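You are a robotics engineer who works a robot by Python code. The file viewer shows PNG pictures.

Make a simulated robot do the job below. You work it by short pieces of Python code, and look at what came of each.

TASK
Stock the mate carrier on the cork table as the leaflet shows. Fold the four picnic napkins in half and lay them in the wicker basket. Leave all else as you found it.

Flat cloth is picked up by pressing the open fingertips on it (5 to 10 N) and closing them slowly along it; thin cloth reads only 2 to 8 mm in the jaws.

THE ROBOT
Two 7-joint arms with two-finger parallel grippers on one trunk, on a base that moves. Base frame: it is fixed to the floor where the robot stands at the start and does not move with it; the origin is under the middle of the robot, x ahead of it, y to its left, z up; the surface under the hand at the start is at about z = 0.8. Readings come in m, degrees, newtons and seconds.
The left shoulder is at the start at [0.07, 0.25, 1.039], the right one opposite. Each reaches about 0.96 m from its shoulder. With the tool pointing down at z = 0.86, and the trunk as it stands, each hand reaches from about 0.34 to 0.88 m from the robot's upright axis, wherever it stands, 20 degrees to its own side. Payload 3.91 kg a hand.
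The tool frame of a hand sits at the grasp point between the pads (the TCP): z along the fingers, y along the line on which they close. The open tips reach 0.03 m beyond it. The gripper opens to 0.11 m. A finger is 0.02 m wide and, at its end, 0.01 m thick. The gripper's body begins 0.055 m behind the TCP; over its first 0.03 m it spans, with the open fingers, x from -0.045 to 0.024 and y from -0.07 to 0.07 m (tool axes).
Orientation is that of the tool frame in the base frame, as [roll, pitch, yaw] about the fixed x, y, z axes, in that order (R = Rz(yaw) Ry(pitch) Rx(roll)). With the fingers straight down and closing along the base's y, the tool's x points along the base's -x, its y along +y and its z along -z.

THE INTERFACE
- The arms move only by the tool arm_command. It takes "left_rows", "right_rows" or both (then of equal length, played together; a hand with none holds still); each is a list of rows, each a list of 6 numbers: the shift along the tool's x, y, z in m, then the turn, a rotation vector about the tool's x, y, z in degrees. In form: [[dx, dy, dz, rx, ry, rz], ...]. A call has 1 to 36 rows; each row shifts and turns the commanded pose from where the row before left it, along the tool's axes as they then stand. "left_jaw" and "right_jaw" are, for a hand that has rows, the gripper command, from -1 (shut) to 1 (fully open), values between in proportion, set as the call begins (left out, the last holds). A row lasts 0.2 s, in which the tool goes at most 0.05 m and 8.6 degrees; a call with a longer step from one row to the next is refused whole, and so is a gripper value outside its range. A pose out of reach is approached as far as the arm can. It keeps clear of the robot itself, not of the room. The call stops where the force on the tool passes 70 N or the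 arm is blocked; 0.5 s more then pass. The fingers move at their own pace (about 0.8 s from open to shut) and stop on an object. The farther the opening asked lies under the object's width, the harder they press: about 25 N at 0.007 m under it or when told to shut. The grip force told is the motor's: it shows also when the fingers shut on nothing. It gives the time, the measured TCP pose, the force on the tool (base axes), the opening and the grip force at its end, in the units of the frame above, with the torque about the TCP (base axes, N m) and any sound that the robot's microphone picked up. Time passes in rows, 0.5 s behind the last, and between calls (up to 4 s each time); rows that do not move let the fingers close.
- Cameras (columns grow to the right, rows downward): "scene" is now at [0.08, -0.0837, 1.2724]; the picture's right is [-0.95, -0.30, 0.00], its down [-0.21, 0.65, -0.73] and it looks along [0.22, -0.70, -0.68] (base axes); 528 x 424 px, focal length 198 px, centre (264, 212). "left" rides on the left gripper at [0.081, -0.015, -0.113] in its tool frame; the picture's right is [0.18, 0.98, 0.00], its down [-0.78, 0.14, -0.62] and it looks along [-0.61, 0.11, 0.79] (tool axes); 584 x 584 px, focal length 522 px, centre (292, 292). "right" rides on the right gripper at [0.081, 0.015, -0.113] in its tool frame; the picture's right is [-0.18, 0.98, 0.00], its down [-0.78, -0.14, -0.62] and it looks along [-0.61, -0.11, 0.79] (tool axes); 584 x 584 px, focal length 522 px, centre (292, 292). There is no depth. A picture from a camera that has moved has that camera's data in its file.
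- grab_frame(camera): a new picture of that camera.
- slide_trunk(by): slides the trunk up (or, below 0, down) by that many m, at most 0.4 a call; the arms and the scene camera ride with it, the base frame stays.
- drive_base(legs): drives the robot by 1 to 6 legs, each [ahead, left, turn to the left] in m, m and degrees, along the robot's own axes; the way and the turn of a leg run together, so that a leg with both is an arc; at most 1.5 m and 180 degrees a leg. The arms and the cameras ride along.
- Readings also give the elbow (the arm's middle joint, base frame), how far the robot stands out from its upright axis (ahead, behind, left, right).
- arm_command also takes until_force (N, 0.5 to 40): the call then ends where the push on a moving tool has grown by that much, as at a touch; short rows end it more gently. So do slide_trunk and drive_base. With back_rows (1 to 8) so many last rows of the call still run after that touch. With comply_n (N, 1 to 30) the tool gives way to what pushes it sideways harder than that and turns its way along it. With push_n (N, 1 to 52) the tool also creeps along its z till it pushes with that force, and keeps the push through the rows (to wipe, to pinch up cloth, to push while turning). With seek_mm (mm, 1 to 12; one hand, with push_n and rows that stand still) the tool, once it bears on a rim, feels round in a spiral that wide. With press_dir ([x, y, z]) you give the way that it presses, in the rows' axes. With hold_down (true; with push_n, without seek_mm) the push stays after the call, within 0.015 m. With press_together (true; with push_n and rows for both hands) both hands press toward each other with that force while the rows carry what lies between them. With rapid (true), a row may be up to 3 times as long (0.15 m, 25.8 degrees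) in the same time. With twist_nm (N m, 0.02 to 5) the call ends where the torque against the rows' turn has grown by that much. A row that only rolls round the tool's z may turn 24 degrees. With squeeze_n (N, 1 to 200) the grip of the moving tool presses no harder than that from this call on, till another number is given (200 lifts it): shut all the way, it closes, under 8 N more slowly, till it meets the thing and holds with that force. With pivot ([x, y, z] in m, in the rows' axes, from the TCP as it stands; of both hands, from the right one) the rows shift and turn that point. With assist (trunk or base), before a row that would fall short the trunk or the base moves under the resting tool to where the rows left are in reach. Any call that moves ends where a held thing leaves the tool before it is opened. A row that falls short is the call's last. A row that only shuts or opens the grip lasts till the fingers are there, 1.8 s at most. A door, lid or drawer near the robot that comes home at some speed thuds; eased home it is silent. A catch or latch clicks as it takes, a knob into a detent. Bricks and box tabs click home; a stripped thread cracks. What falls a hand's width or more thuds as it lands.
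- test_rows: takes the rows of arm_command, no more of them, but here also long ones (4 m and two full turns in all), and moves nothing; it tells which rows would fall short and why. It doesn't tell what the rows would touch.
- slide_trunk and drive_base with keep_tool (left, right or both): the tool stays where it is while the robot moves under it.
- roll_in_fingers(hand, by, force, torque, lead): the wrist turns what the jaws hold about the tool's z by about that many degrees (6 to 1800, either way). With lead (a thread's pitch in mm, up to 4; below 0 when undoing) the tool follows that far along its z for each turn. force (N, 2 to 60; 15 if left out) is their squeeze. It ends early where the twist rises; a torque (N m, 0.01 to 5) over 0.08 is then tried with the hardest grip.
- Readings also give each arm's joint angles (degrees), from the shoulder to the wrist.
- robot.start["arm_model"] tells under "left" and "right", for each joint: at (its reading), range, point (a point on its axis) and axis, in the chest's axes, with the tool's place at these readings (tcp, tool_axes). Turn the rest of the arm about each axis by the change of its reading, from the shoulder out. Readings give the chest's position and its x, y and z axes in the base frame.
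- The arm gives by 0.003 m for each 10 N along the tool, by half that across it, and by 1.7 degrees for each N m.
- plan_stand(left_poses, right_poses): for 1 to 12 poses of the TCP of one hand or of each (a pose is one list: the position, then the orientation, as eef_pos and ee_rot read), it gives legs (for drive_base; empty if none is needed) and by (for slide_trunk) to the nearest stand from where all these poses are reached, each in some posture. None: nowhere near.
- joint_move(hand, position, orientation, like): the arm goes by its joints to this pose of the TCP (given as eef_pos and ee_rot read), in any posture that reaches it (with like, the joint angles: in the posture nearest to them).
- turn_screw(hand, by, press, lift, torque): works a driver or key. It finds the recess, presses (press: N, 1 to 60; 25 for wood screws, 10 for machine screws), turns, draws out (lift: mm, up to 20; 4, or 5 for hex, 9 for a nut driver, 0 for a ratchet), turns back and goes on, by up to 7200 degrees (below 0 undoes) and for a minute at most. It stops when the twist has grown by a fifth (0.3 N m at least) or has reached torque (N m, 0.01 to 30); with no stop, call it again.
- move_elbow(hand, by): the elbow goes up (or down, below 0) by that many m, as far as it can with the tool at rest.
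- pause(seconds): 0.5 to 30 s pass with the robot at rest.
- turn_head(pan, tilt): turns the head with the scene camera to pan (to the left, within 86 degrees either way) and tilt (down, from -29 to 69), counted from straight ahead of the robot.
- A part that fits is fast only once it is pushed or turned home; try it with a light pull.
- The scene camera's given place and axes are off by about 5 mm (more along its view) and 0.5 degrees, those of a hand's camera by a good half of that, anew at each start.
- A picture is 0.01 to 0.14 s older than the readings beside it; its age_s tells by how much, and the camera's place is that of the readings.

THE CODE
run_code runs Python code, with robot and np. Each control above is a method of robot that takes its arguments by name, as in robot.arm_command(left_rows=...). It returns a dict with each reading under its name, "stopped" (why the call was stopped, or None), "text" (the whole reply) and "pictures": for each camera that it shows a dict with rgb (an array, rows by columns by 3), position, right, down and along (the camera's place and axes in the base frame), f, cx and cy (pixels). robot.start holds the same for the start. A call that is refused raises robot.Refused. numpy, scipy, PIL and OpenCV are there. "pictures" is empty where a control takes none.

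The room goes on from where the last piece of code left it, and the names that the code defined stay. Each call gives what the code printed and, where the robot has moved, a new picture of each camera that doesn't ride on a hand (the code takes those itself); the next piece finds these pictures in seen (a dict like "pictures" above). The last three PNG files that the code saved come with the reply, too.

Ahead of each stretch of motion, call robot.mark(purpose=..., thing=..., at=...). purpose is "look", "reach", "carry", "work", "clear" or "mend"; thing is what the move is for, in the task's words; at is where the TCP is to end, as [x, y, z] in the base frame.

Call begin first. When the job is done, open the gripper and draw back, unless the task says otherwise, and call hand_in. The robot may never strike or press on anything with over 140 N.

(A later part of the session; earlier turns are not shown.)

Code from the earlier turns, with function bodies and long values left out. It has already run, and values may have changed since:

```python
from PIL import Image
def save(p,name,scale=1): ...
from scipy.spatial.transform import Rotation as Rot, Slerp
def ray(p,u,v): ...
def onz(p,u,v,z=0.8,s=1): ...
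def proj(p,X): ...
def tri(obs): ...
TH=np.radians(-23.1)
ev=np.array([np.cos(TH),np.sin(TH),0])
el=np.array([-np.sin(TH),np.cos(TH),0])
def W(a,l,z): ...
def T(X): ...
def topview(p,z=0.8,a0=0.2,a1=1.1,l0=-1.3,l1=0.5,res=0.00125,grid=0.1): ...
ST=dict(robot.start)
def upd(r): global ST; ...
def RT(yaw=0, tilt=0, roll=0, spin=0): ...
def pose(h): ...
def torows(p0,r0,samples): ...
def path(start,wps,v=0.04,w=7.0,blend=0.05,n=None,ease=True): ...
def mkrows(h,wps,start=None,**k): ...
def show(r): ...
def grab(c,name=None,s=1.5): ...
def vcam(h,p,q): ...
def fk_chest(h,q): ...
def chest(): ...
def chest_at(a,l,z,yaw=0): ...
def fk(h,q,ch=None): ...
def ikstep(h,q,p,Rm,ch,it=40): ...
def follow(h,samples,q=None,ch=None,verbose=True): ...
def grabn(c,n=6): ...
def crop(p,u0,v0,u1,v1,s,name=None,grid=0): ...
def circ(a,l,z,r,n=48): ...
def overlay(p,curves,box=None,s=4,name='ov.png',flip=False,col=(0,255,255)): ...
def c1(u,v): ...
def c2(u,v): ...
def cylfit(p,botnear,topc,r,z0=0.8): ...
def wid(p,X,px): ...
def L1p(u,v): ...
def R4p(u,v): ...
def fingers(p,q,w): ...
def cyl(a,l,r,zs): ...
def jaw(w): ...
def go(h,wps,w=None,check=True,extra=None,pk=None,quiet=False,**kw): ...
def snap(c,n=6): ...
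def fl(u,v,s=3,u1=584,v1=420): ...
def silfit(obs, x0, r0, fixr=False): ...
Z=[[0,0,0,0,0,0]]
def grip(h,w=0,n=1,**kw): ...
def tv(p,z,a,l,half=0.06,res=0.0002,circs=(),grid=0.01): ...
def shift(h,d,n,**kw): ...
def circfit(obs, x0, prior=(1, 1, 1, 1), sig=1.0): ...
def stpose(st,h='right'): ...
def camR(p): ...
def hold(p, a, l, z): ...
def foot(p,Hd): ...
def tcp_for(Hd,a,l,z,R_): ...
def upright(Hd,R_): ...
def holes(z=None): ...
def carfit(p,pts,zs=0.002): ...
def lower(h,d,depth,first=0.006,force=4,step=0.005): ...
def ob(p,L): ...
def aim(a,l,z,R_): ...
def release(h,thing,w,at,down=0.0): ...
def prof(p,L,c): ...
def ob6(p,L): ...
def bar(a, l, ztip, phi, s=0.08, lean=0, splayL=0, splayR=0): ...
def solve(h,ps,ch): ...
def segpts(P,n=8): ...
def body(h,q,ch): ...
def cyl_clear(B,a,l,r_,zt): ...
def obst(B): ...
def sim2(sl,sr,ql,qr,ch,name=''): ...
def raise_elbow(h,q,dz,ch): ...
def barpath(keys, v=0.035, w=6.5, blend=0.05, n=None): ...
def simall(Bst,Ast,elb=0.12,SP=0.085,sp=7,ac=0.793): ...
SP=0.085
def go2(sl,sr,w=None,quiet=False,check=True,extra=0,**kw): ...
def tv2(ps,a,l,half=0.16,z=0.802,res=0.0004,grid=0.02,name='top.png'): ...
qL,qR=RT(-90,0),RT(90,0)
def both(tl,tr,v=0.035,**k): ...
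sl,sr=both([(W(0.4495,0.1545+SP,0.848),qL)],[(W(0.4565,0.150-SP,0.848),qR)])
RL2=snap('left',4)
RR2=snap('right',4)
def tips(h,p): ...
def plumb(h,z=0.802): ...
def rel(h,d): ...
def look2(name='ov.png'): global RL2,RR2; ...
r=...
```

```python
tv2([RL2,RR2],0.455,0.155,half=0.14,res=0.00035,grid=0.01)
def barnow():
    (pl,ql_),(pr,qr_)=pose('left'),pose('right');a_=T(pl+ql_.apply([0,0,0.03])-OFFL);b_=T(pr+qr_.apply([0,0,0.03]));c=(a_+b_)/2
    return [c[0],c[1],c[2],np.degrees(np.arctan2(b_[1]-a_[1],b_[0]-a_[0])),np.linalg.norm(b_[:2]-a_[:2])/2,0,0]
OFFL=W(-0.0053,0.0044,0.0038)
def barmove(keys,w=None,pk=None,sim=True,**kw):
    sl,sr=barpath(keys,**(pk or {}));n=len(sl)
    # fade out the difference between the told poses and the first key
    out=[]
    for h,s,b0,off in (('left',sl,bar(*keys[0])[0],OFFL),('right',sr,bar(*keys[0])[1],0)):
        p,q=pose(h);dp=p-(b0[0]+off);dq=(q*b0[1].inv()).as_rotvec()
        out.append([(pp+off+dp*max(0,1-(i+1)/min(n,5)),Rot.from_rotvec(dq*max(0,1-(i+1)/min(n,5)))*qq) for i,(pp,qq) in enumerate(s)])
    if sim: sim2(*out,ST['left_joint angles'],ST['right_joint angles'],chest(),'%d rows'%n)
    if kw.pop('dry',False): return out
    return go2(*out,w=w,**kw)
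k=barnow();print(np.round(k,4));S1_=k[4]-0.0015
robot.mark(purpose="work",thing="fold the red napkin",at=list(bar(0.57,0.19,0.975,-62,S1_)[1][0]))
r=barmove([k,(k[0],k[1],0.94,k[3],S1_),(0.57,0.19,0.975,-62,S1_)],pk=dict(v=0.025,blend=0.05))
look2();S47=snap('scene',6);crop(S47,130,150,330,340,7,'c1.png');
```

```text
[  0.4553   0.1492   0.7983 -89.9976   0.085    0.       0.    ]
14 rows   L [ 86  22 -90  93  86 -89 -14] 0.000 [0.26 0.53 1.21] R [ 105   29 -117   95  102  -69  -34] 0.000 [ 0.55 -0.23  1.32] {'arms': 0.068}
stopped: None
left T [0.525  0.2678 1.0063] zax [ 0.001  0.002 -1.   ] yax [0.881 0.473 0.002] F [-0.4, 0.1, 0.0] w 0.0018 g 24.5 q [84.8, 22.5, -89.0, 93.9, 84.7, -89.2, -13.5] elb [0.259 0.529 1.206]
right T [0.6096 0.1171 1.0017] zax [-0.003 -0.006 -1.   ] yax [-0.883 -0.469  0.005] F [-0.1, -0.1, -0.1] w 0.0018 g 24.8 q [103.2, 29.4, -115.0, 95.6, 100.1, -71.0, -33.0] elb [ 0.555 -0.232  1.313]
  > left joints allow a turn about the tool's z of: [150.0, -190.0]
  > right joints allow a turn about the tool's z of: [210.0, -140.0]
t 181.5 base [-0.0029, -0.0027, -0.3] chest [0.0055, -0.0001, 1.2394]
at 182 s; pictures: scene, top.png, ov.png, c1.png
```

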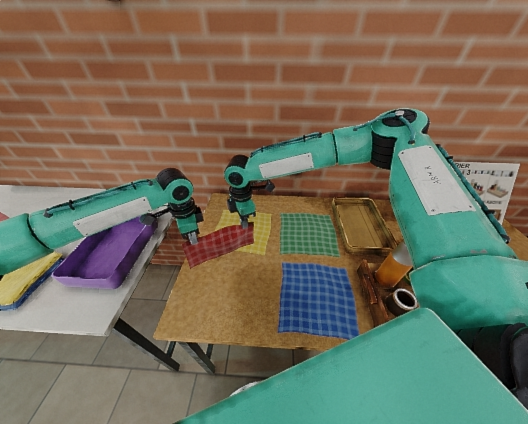

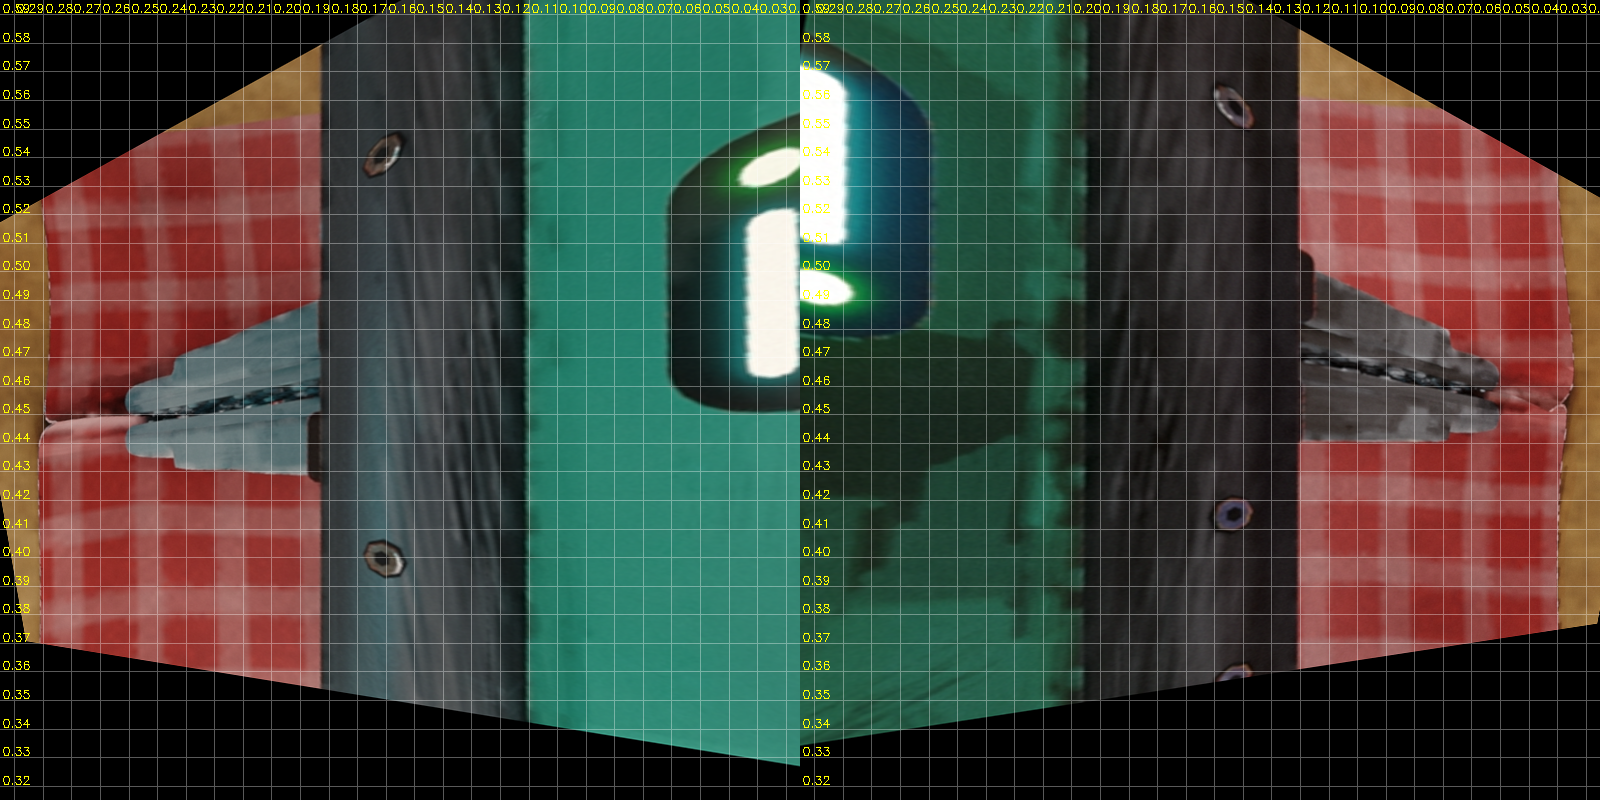

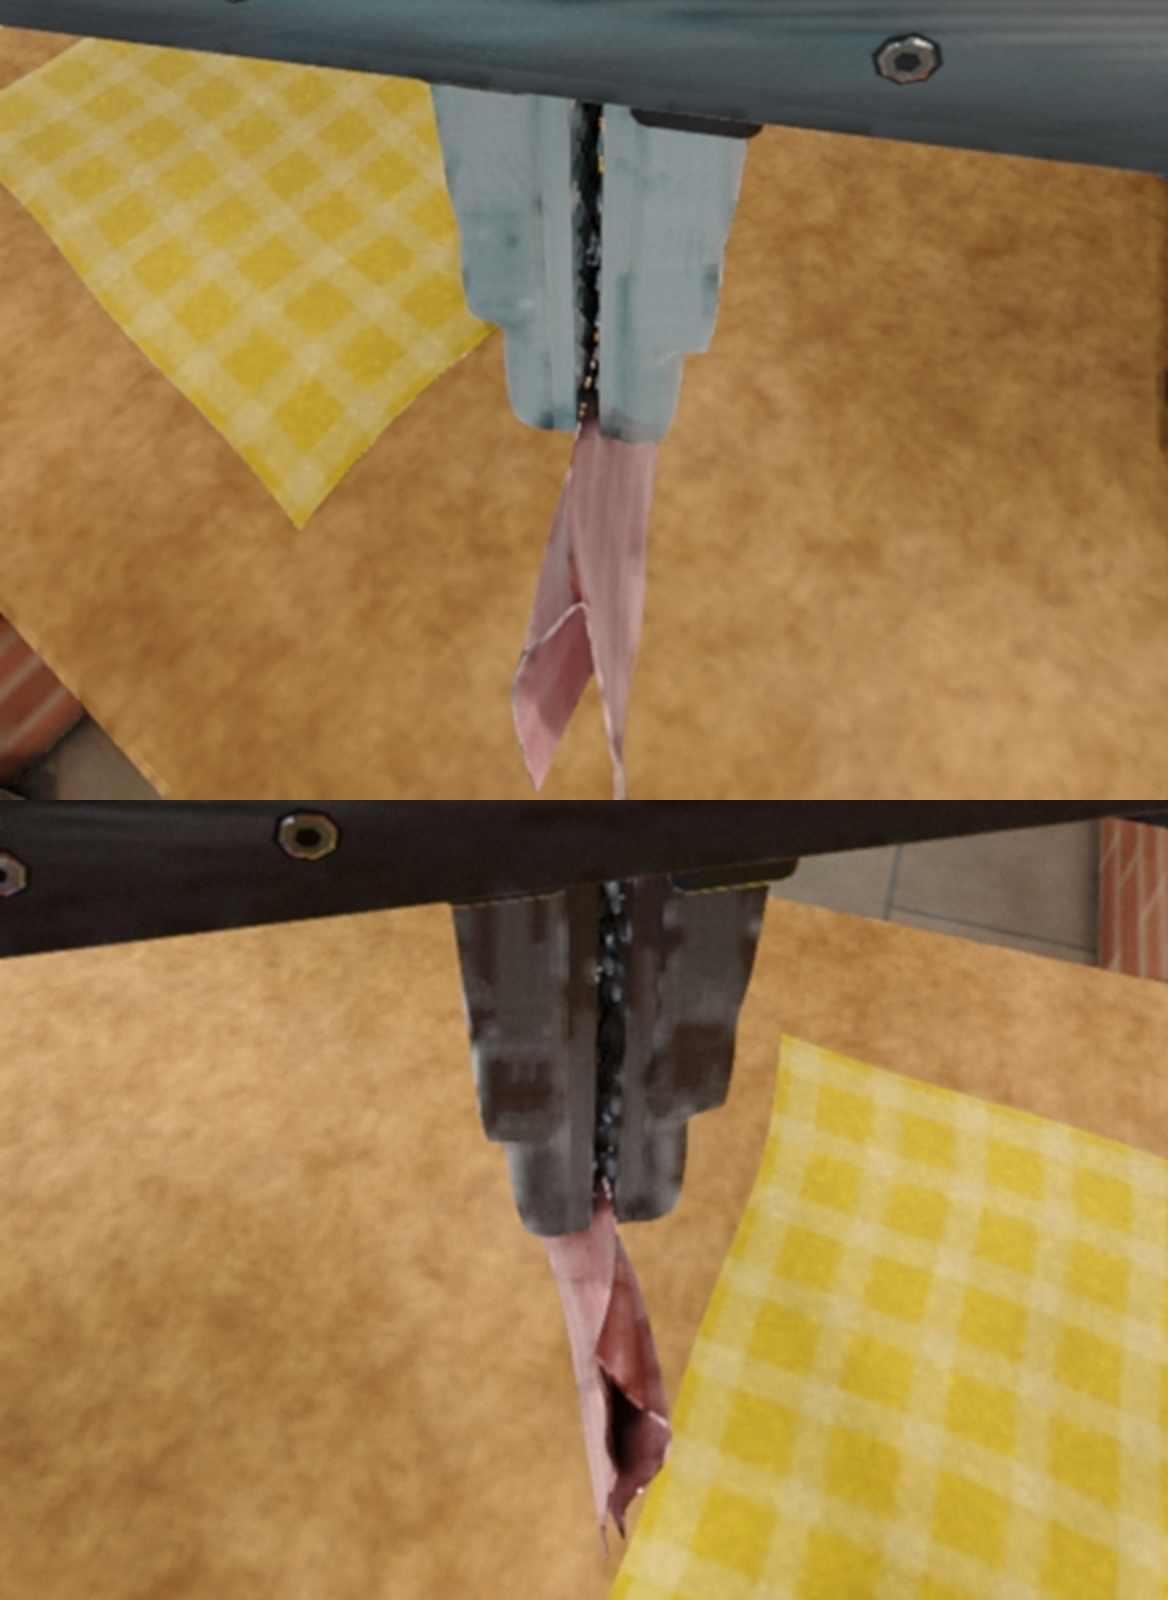

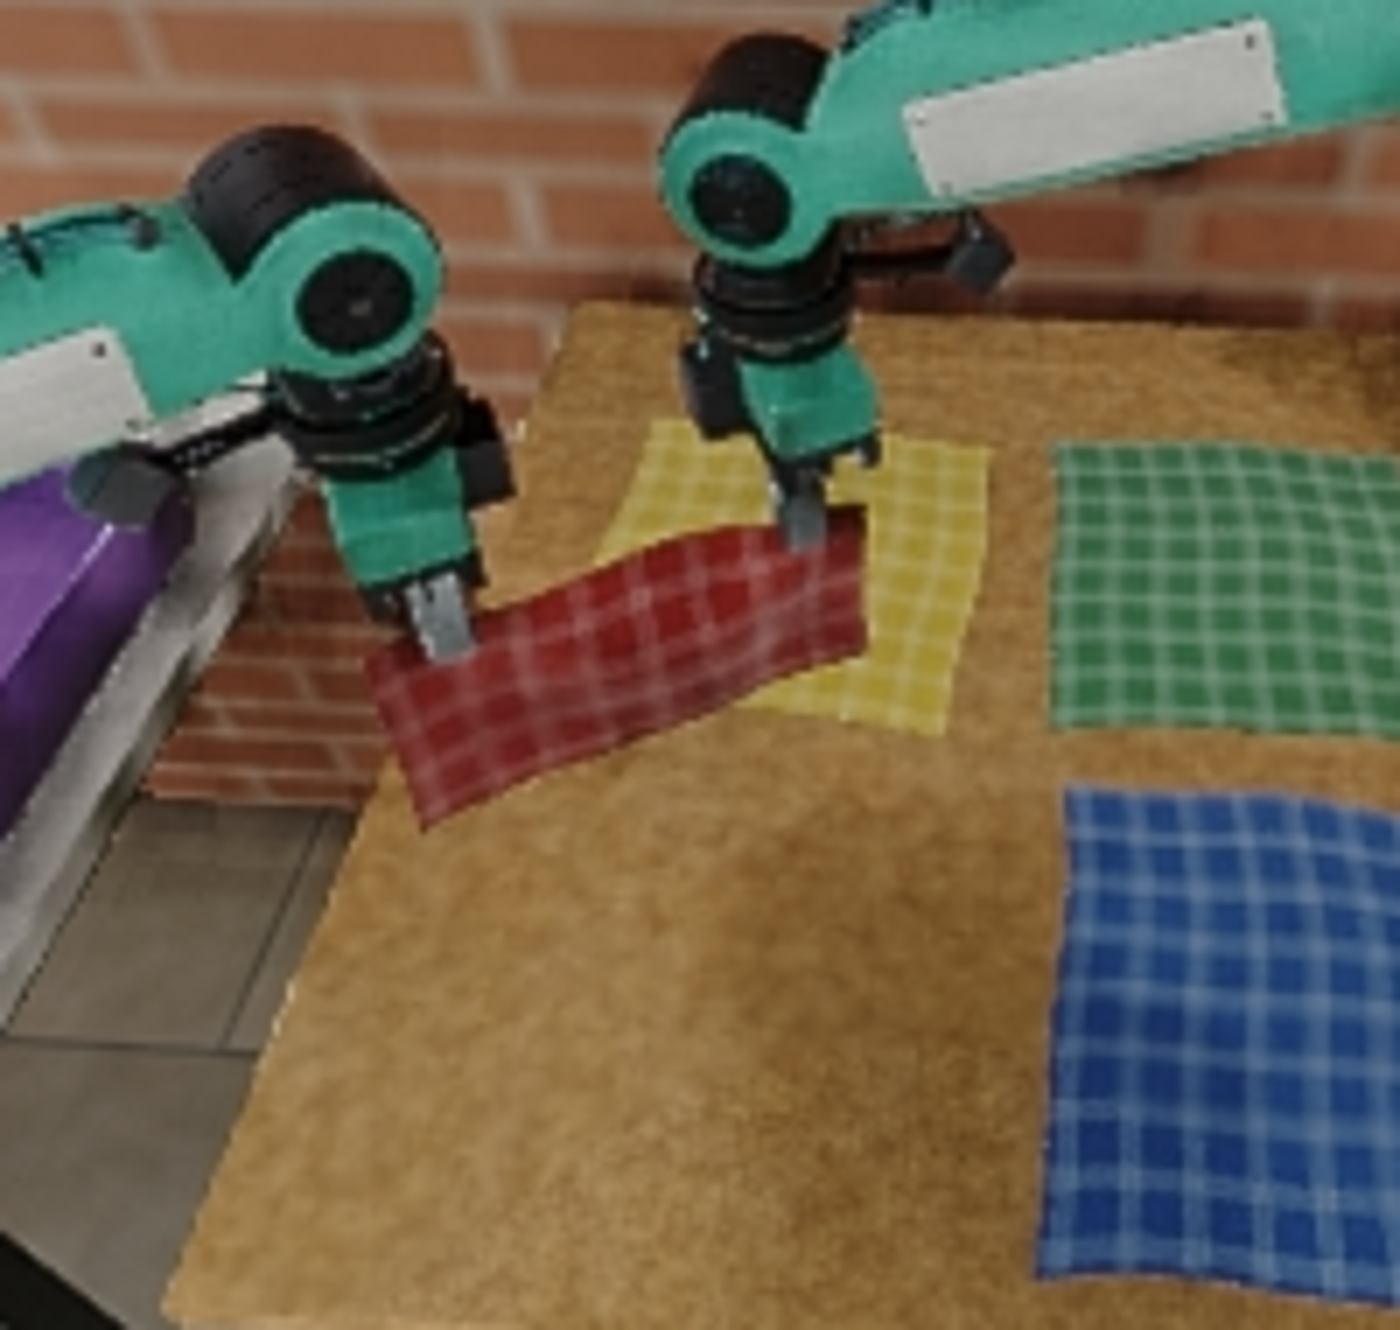

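```python
def onplane(p,u,v,k):
    n=-np.sin(np.radians(k[3]))*ev+np.cos(np.radians(k[3]))*el;d=ray(p,u,v);t=((W(*k[:3])-p['position'])@n)/(d@n);return T(p['position']+t*d)
k=barnow();print(np.round(k,4))
print([onplane(S47,130+u/7,150+v/7,k) for u,v in [(422,830),(866,652),(640,755),(365,660),(864,507),(640,550)]])
def leg(a,l,yaw):
    x,y,hd=ST['robot x, y, heading'];th=np.radians(np.degrees(TH)+yaw-hd)
    d=Rot.from_euler('z',-hd,degrees=True).apply(W(a,l,0)-[x,y,0])
    v=Rot.from_euler('z',-th/2).apply(d)/(np.sinc(th/2/np.pi))
    return [float(v[0]),float(v[1]),float(np.degrees(th))]
def ridecheck(L):
    x,y,hd=ST['robot x, y, heading'];c0_,A0_=chest();m={}
    for t in np.linspace(0,1,11):
        th=np.radians(L[2])*t;d=Rot.from_euler('z',np.radians(hd)+th/2).apply(np.array([L[0],L[1],0])*t*np.sinc(th/2/np.pi))
        ch=(c0_+d,Rot.from_euler('z',th).as_matrix()@A0_)
        for h in ('left','right'):
            for k_,v in obst(body(h,ST[h+'_joint angles'],ch)).items(): m[k_]=min(m.get(k_,9),round(float(v),3))
    print(m,[np.round(T(fk(h,ST[h+'_joint angles'],ch)[0]),3) for h in('left','right')]);return min(m.values())
L=leg(0.14,-0.25,0);print(L)
if ridecheck(L)>0.04:
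    robot.mark(purpose="carry",thing="the red napkin",at=list(bar(0.793,-0.36,0.818,0,SP,22)[1][0]))
    r=upd(robot.drive_base(legs=[L]));show(r);print(T([*ST['robot x, y, heading'][:2],0]),np.round(barnow(),4))
    look2();S48=snap('scene',6);save(S48,'scene.png',3)
```

```text
[  0.57     0.1902   0.9721 -61.61     0.0833   0.       0.    ]
[array([0.5069, 0.3069, 0.8545]), array([0.6229, 0.0922, 0.8669]), array([0.5604, 0.2078, 0.85  ]), array([0.5105, 0.3002, 0.9868]), array([0.6243, 0.0896, 0.9799]), array([0.5709, 0.1884, 0.9998])]
[0.0907131930506045, -0.27129430016536027, -22.8]
{'th': 0.14, 'tube': 0.248, 'gr': 0.207, 'wall': 0.2, 'leaf': 0.275} [array([ 0.727, -0.2  ,  1.009]), array([ 0.746, -0.371,  1.005])]
stopped: None
left T [ 0.7299 -0.2028  1.0056] zax [ 0.002  0.002 -1.   ] yax [0.996 0.094 0.002] F [-0.1, 0.0, 0.1] w 0.0018 g 25.2 q [84.7, 22.5, -89.0, 93.9, 84.7, -89.3, -13.5] elb [0.585 0.142 1.205]
right T [ 0.7489 -0.3748  1.0007] zax [-0.003 -0.    -1.   ] yax [-0.996 -0.091  0.003] F [0.0, -0.2, -0.1] w 0.0018 g 24.7 q [103.1, 29.6, -115.0, 95.7, 99.9, -70.8, -32.9] elb [ 0.563 -0.675  1.312]
t 184.1 base [0.0291, -0.2792, -22.7] chest [0.0389, -0.2846, 1.2394]
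[ 0.1363 -0.2454  0.    ] [  0.742   -0.291    0.9713 -85.3745   0.0841   0.       0.    ]
at 184 s; pictures: scene, ov.png, scene.png
```

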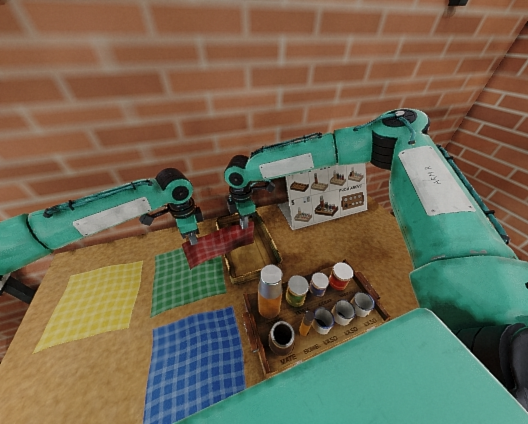

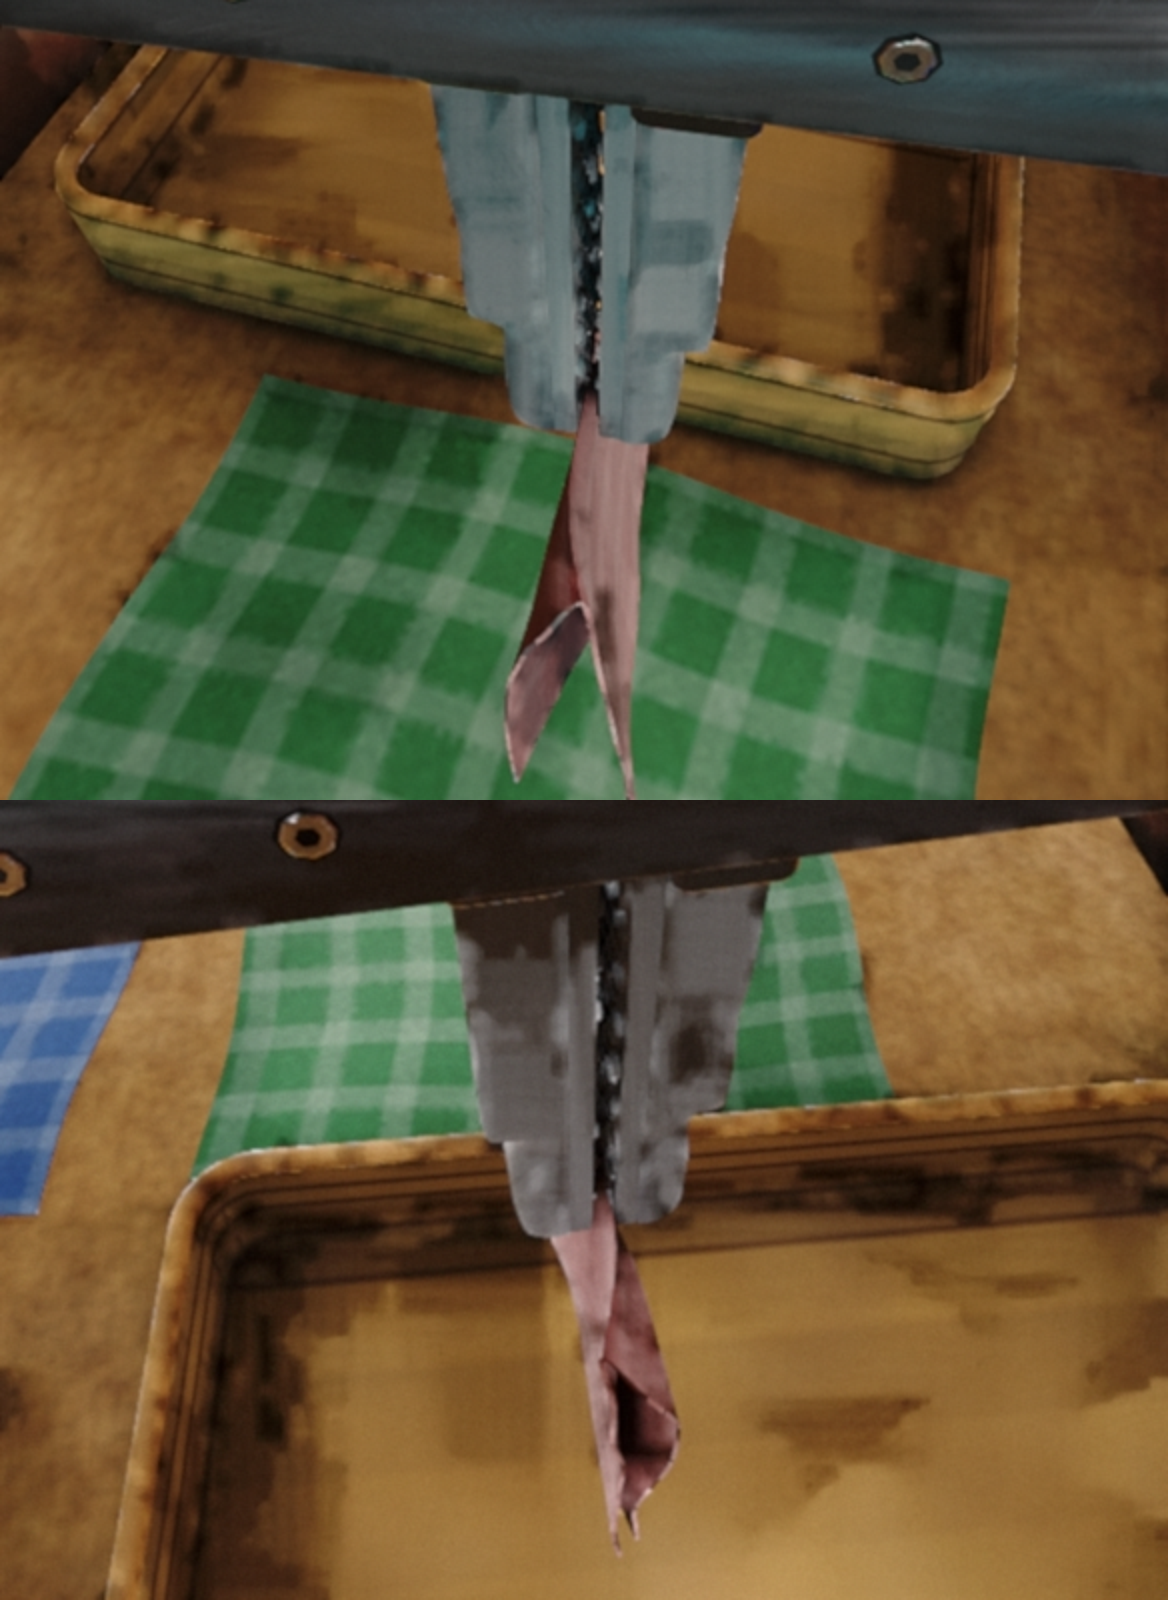

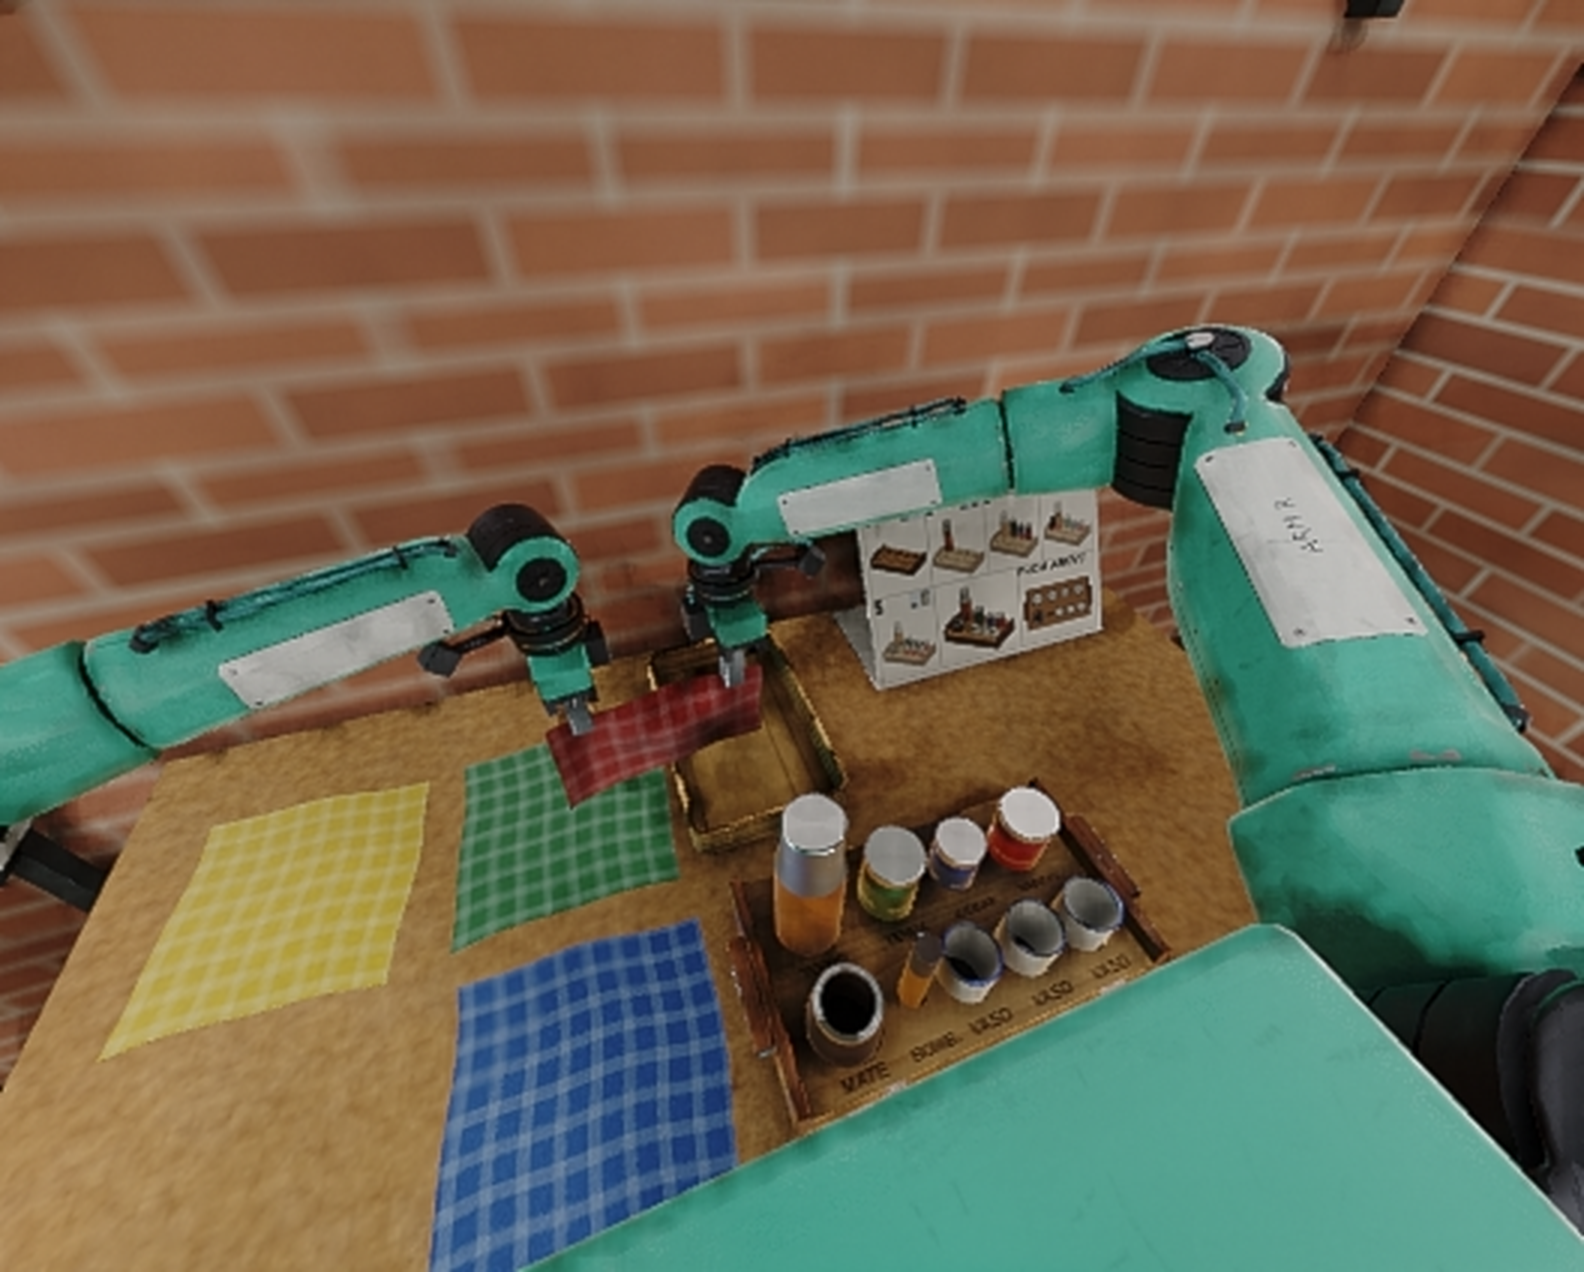

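```python
OFFL=Rot.from_euler('z',-22.4,degrees=True).apply(OFFL);print(T(OFFL),np.round(barnow(),4))
Image.fromarray(np.hstack([topview(p,z=0.843,a0=0.60,a1=1.0,l0=-0.52,l1=-0.26,res=0.0005,grid=0.02)[:800,:520] for p in (RL2,RR2,S48)])).save('top.png')
Image.fromarray(np.hstack([topview(p,z=0.801,a0=0.54,a1=0.94,l0=-0.32,l1=-0.02,res=0.0005,grid=0.02)[:800,:600] for p in (RL2,RR2,S48)])).save('top2.png')
```

```text
[-0.0032  0.0061  0.0038] [  0.741   -0.2918   0.9713 -84.6165   0.0834   0.       0.    ]
at 184 s; pictures: top.png, top2.png
```

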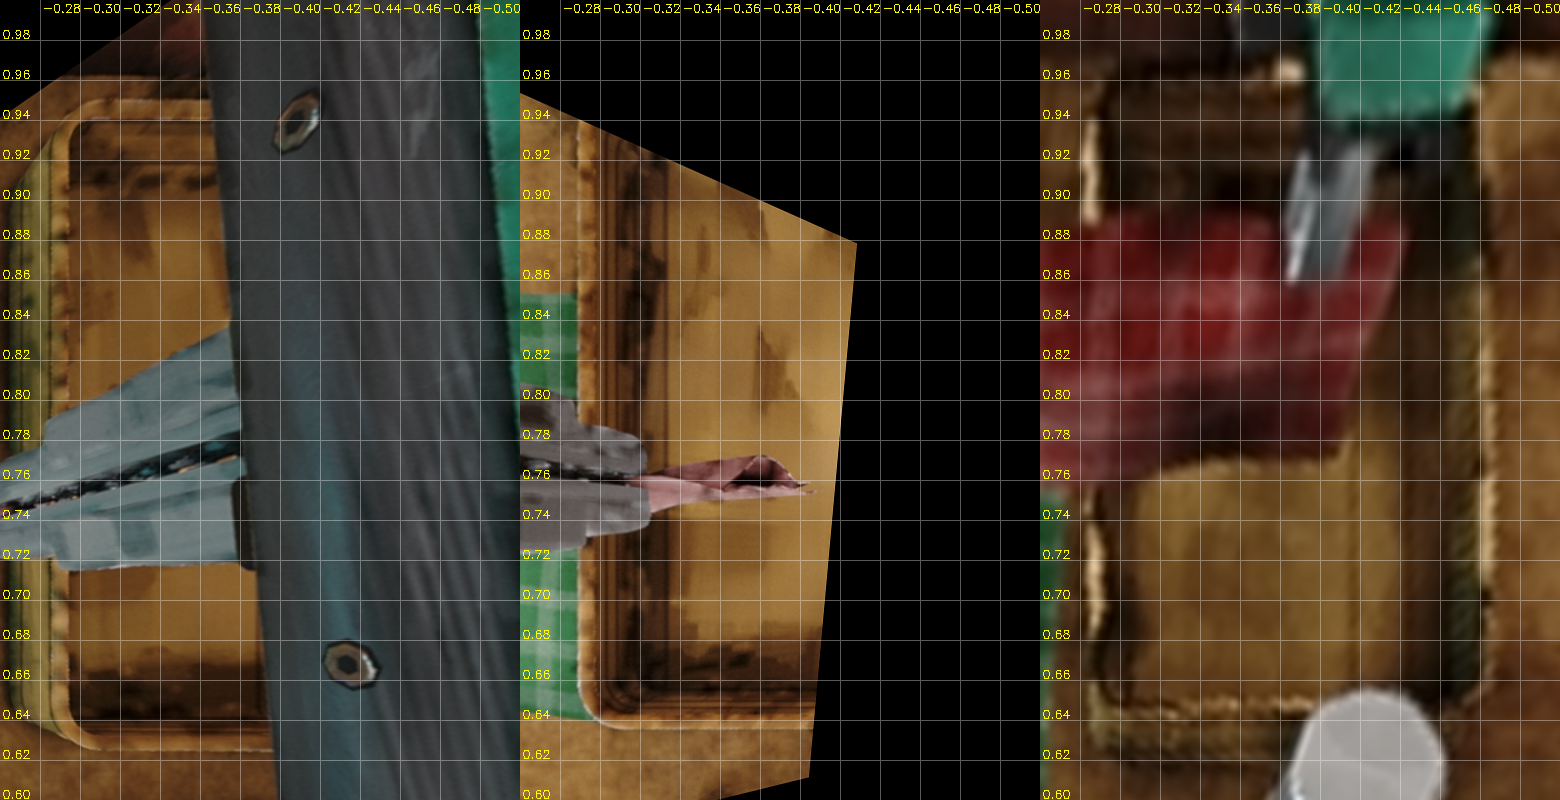

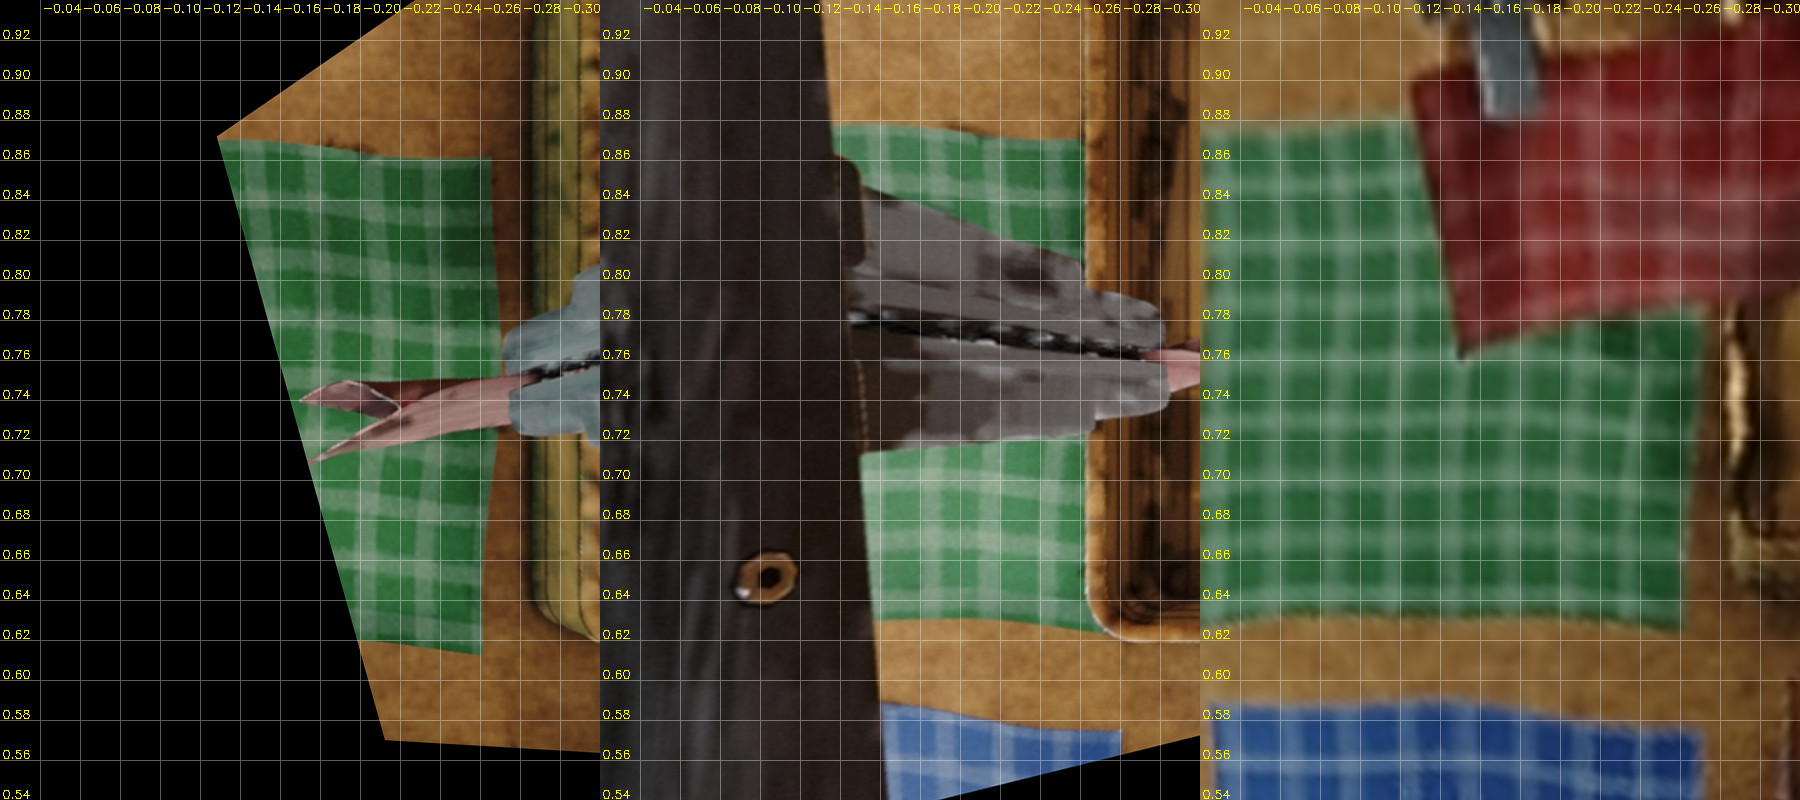

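```python
print(barnow())
s=0.0855
barmove([barnow(), (0.75,-0.33,0.975,-50,s), (0.793,-0.47,0.975,0,s,8,7), (0.793,-0.478,0.93,0,s,8,7)],dry=True)
look2()
```

```text
[np.float64(0.7409793251093852), np.float64(-0.2918341752711117), np.float64(0.9712501370776997), np.float64(-84.61651143293112), np.float64(0.08337282808046173), 0, 0]
17 rows   L [ 78 -10 -88  71  72 -80  81] 0.000 [ 0.6  -0.08  1.16] R [  94   25 -113   65   96  -77 -141] 0.000 [ 0.59 -0.65  1.26] {'th': 0.07, 'wall': 0.031, 'arms': 0.031}
at 184 s; pictures: ov.png
```

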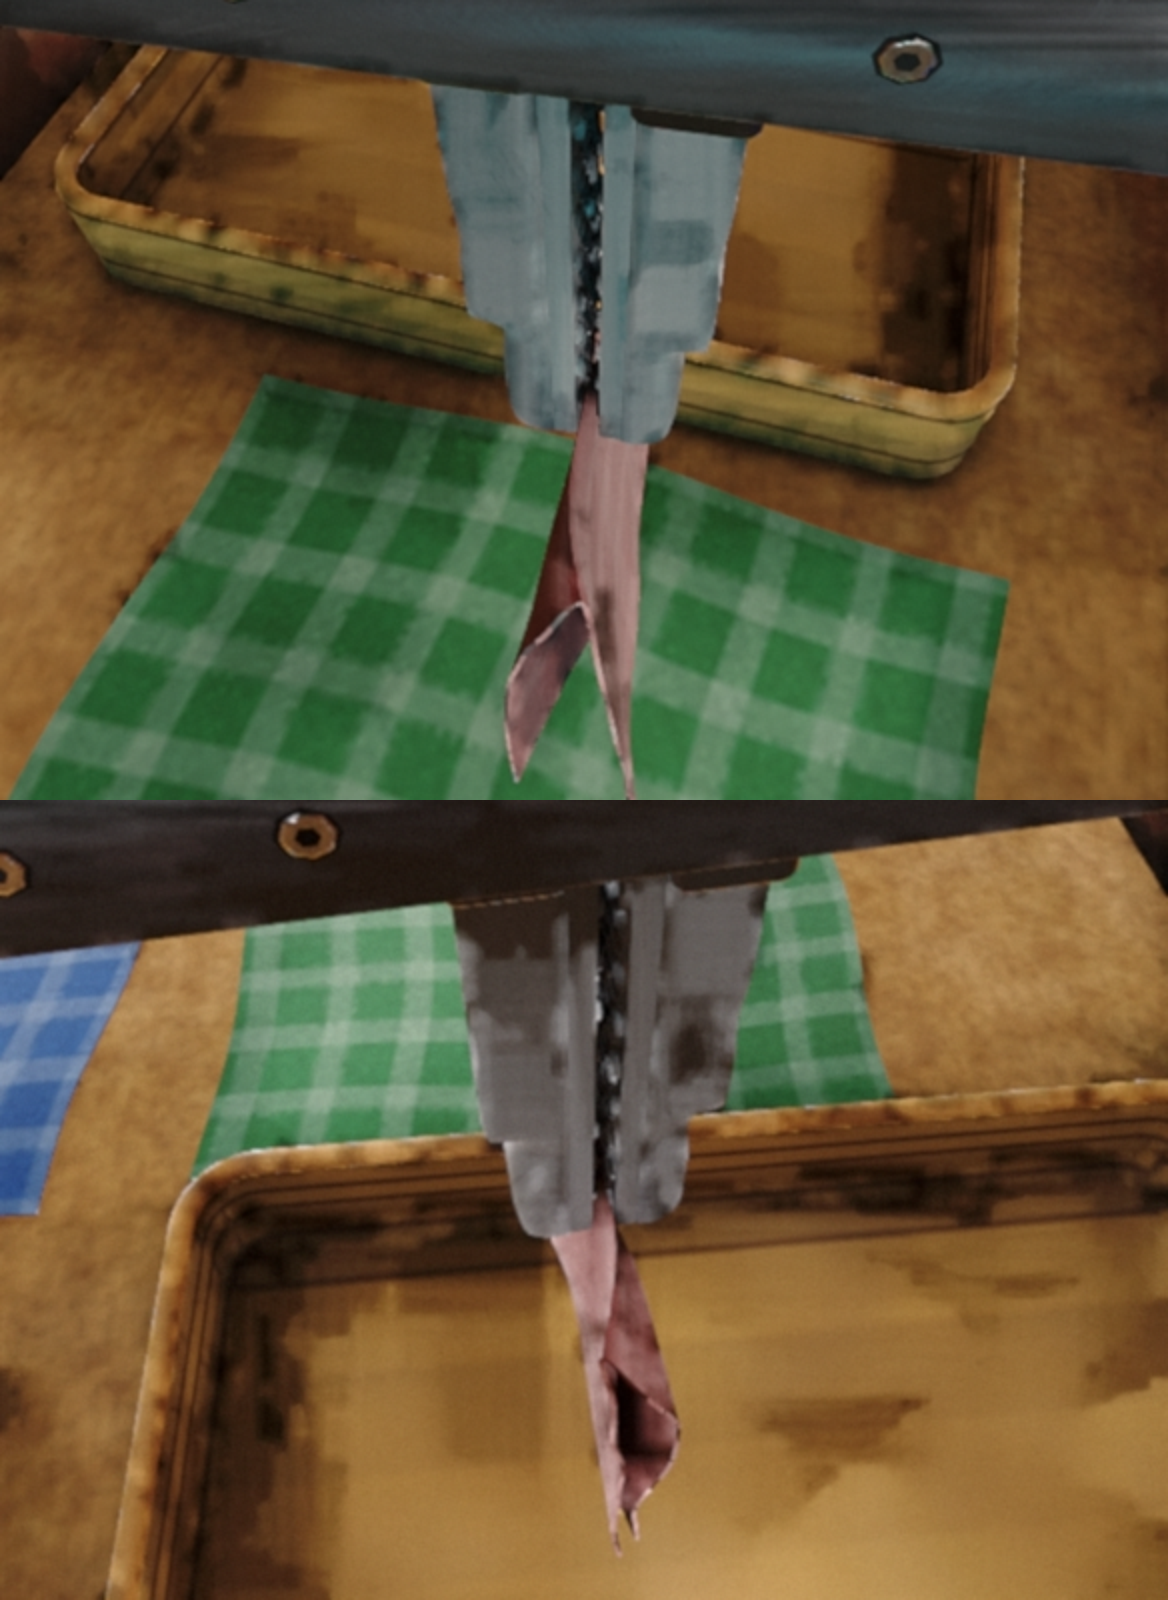

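```python
s=0.0855
robot.mark(purpose="carry",thing="red napkin",at=[float(x) for x in W(0.793,-0.46,0.97)])
r=barmove([barnow(), (0.75,-0.33,0.98,-50,s), (0.793,-0.45,0.98,0,s,8,7), (0.793,-0.462,0.955,0,s,8,7)])
print(barnow())
look2()
p=snap('scene',3);Image.fromarray(p['rgb'].astype(np.uint8)).resize((1056,848),Image.LANCZOS).save('sc.png')
```

```text
16 rows   L [ 80  -7 -87  75  73 -82  82] 0.000 [ 0.6  -0.06  1.17] R [  96   24 -113   65   97  -79 -140] 0.000 [ 0.59 -0.64  1.27] {'th': 0.073, 'wall': 0.031, 'arms': 0.032}
stopped: None
left T [ 0.7    -0.4509  0.9881] zax [ 0.118 -0.142 -0.983] yax [-0.002  0.99  -0.143] F [0.3, 0.5, 0.6] w 0.0018 g 25.5 q [80.0, -6.7, -87.1, 75.7, 73.5, -82.3, 82.7] elb [ 0.6   -0.06   1.172]
right T [ 0.8777 -0.4572  0.9846] zax [ 0.003 -0.139 -0.99 ] yax [-0.002 -0.99   0.139] F [0.1, -0.2, 0.0] w 0.0018 g 25.2 q [96.3, 24.5, -112.6, 66.8, 97.0, -79.0, -138.8] elb [ 0.584 -0.642  1.273]
  > left joints allow a turn about the tool's z of: [250.0, -110.0]
  > right joints allow a turn about the tool's z of: [320.0, -30.0]
t 187.8 base [0.0291, -0.279, -22.7] chest [0.0386, -0.2844, 1.2397]
[np.float64(0.7923230833308816), np.float64(-0.46130685120987935), np.float64(0.9548545499046851), np.float64(-0.03501969075969745), np.float64(0.08551990662963678), 0, 0]
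at 188 s; pictures: scene, ov.png, sc.png
```

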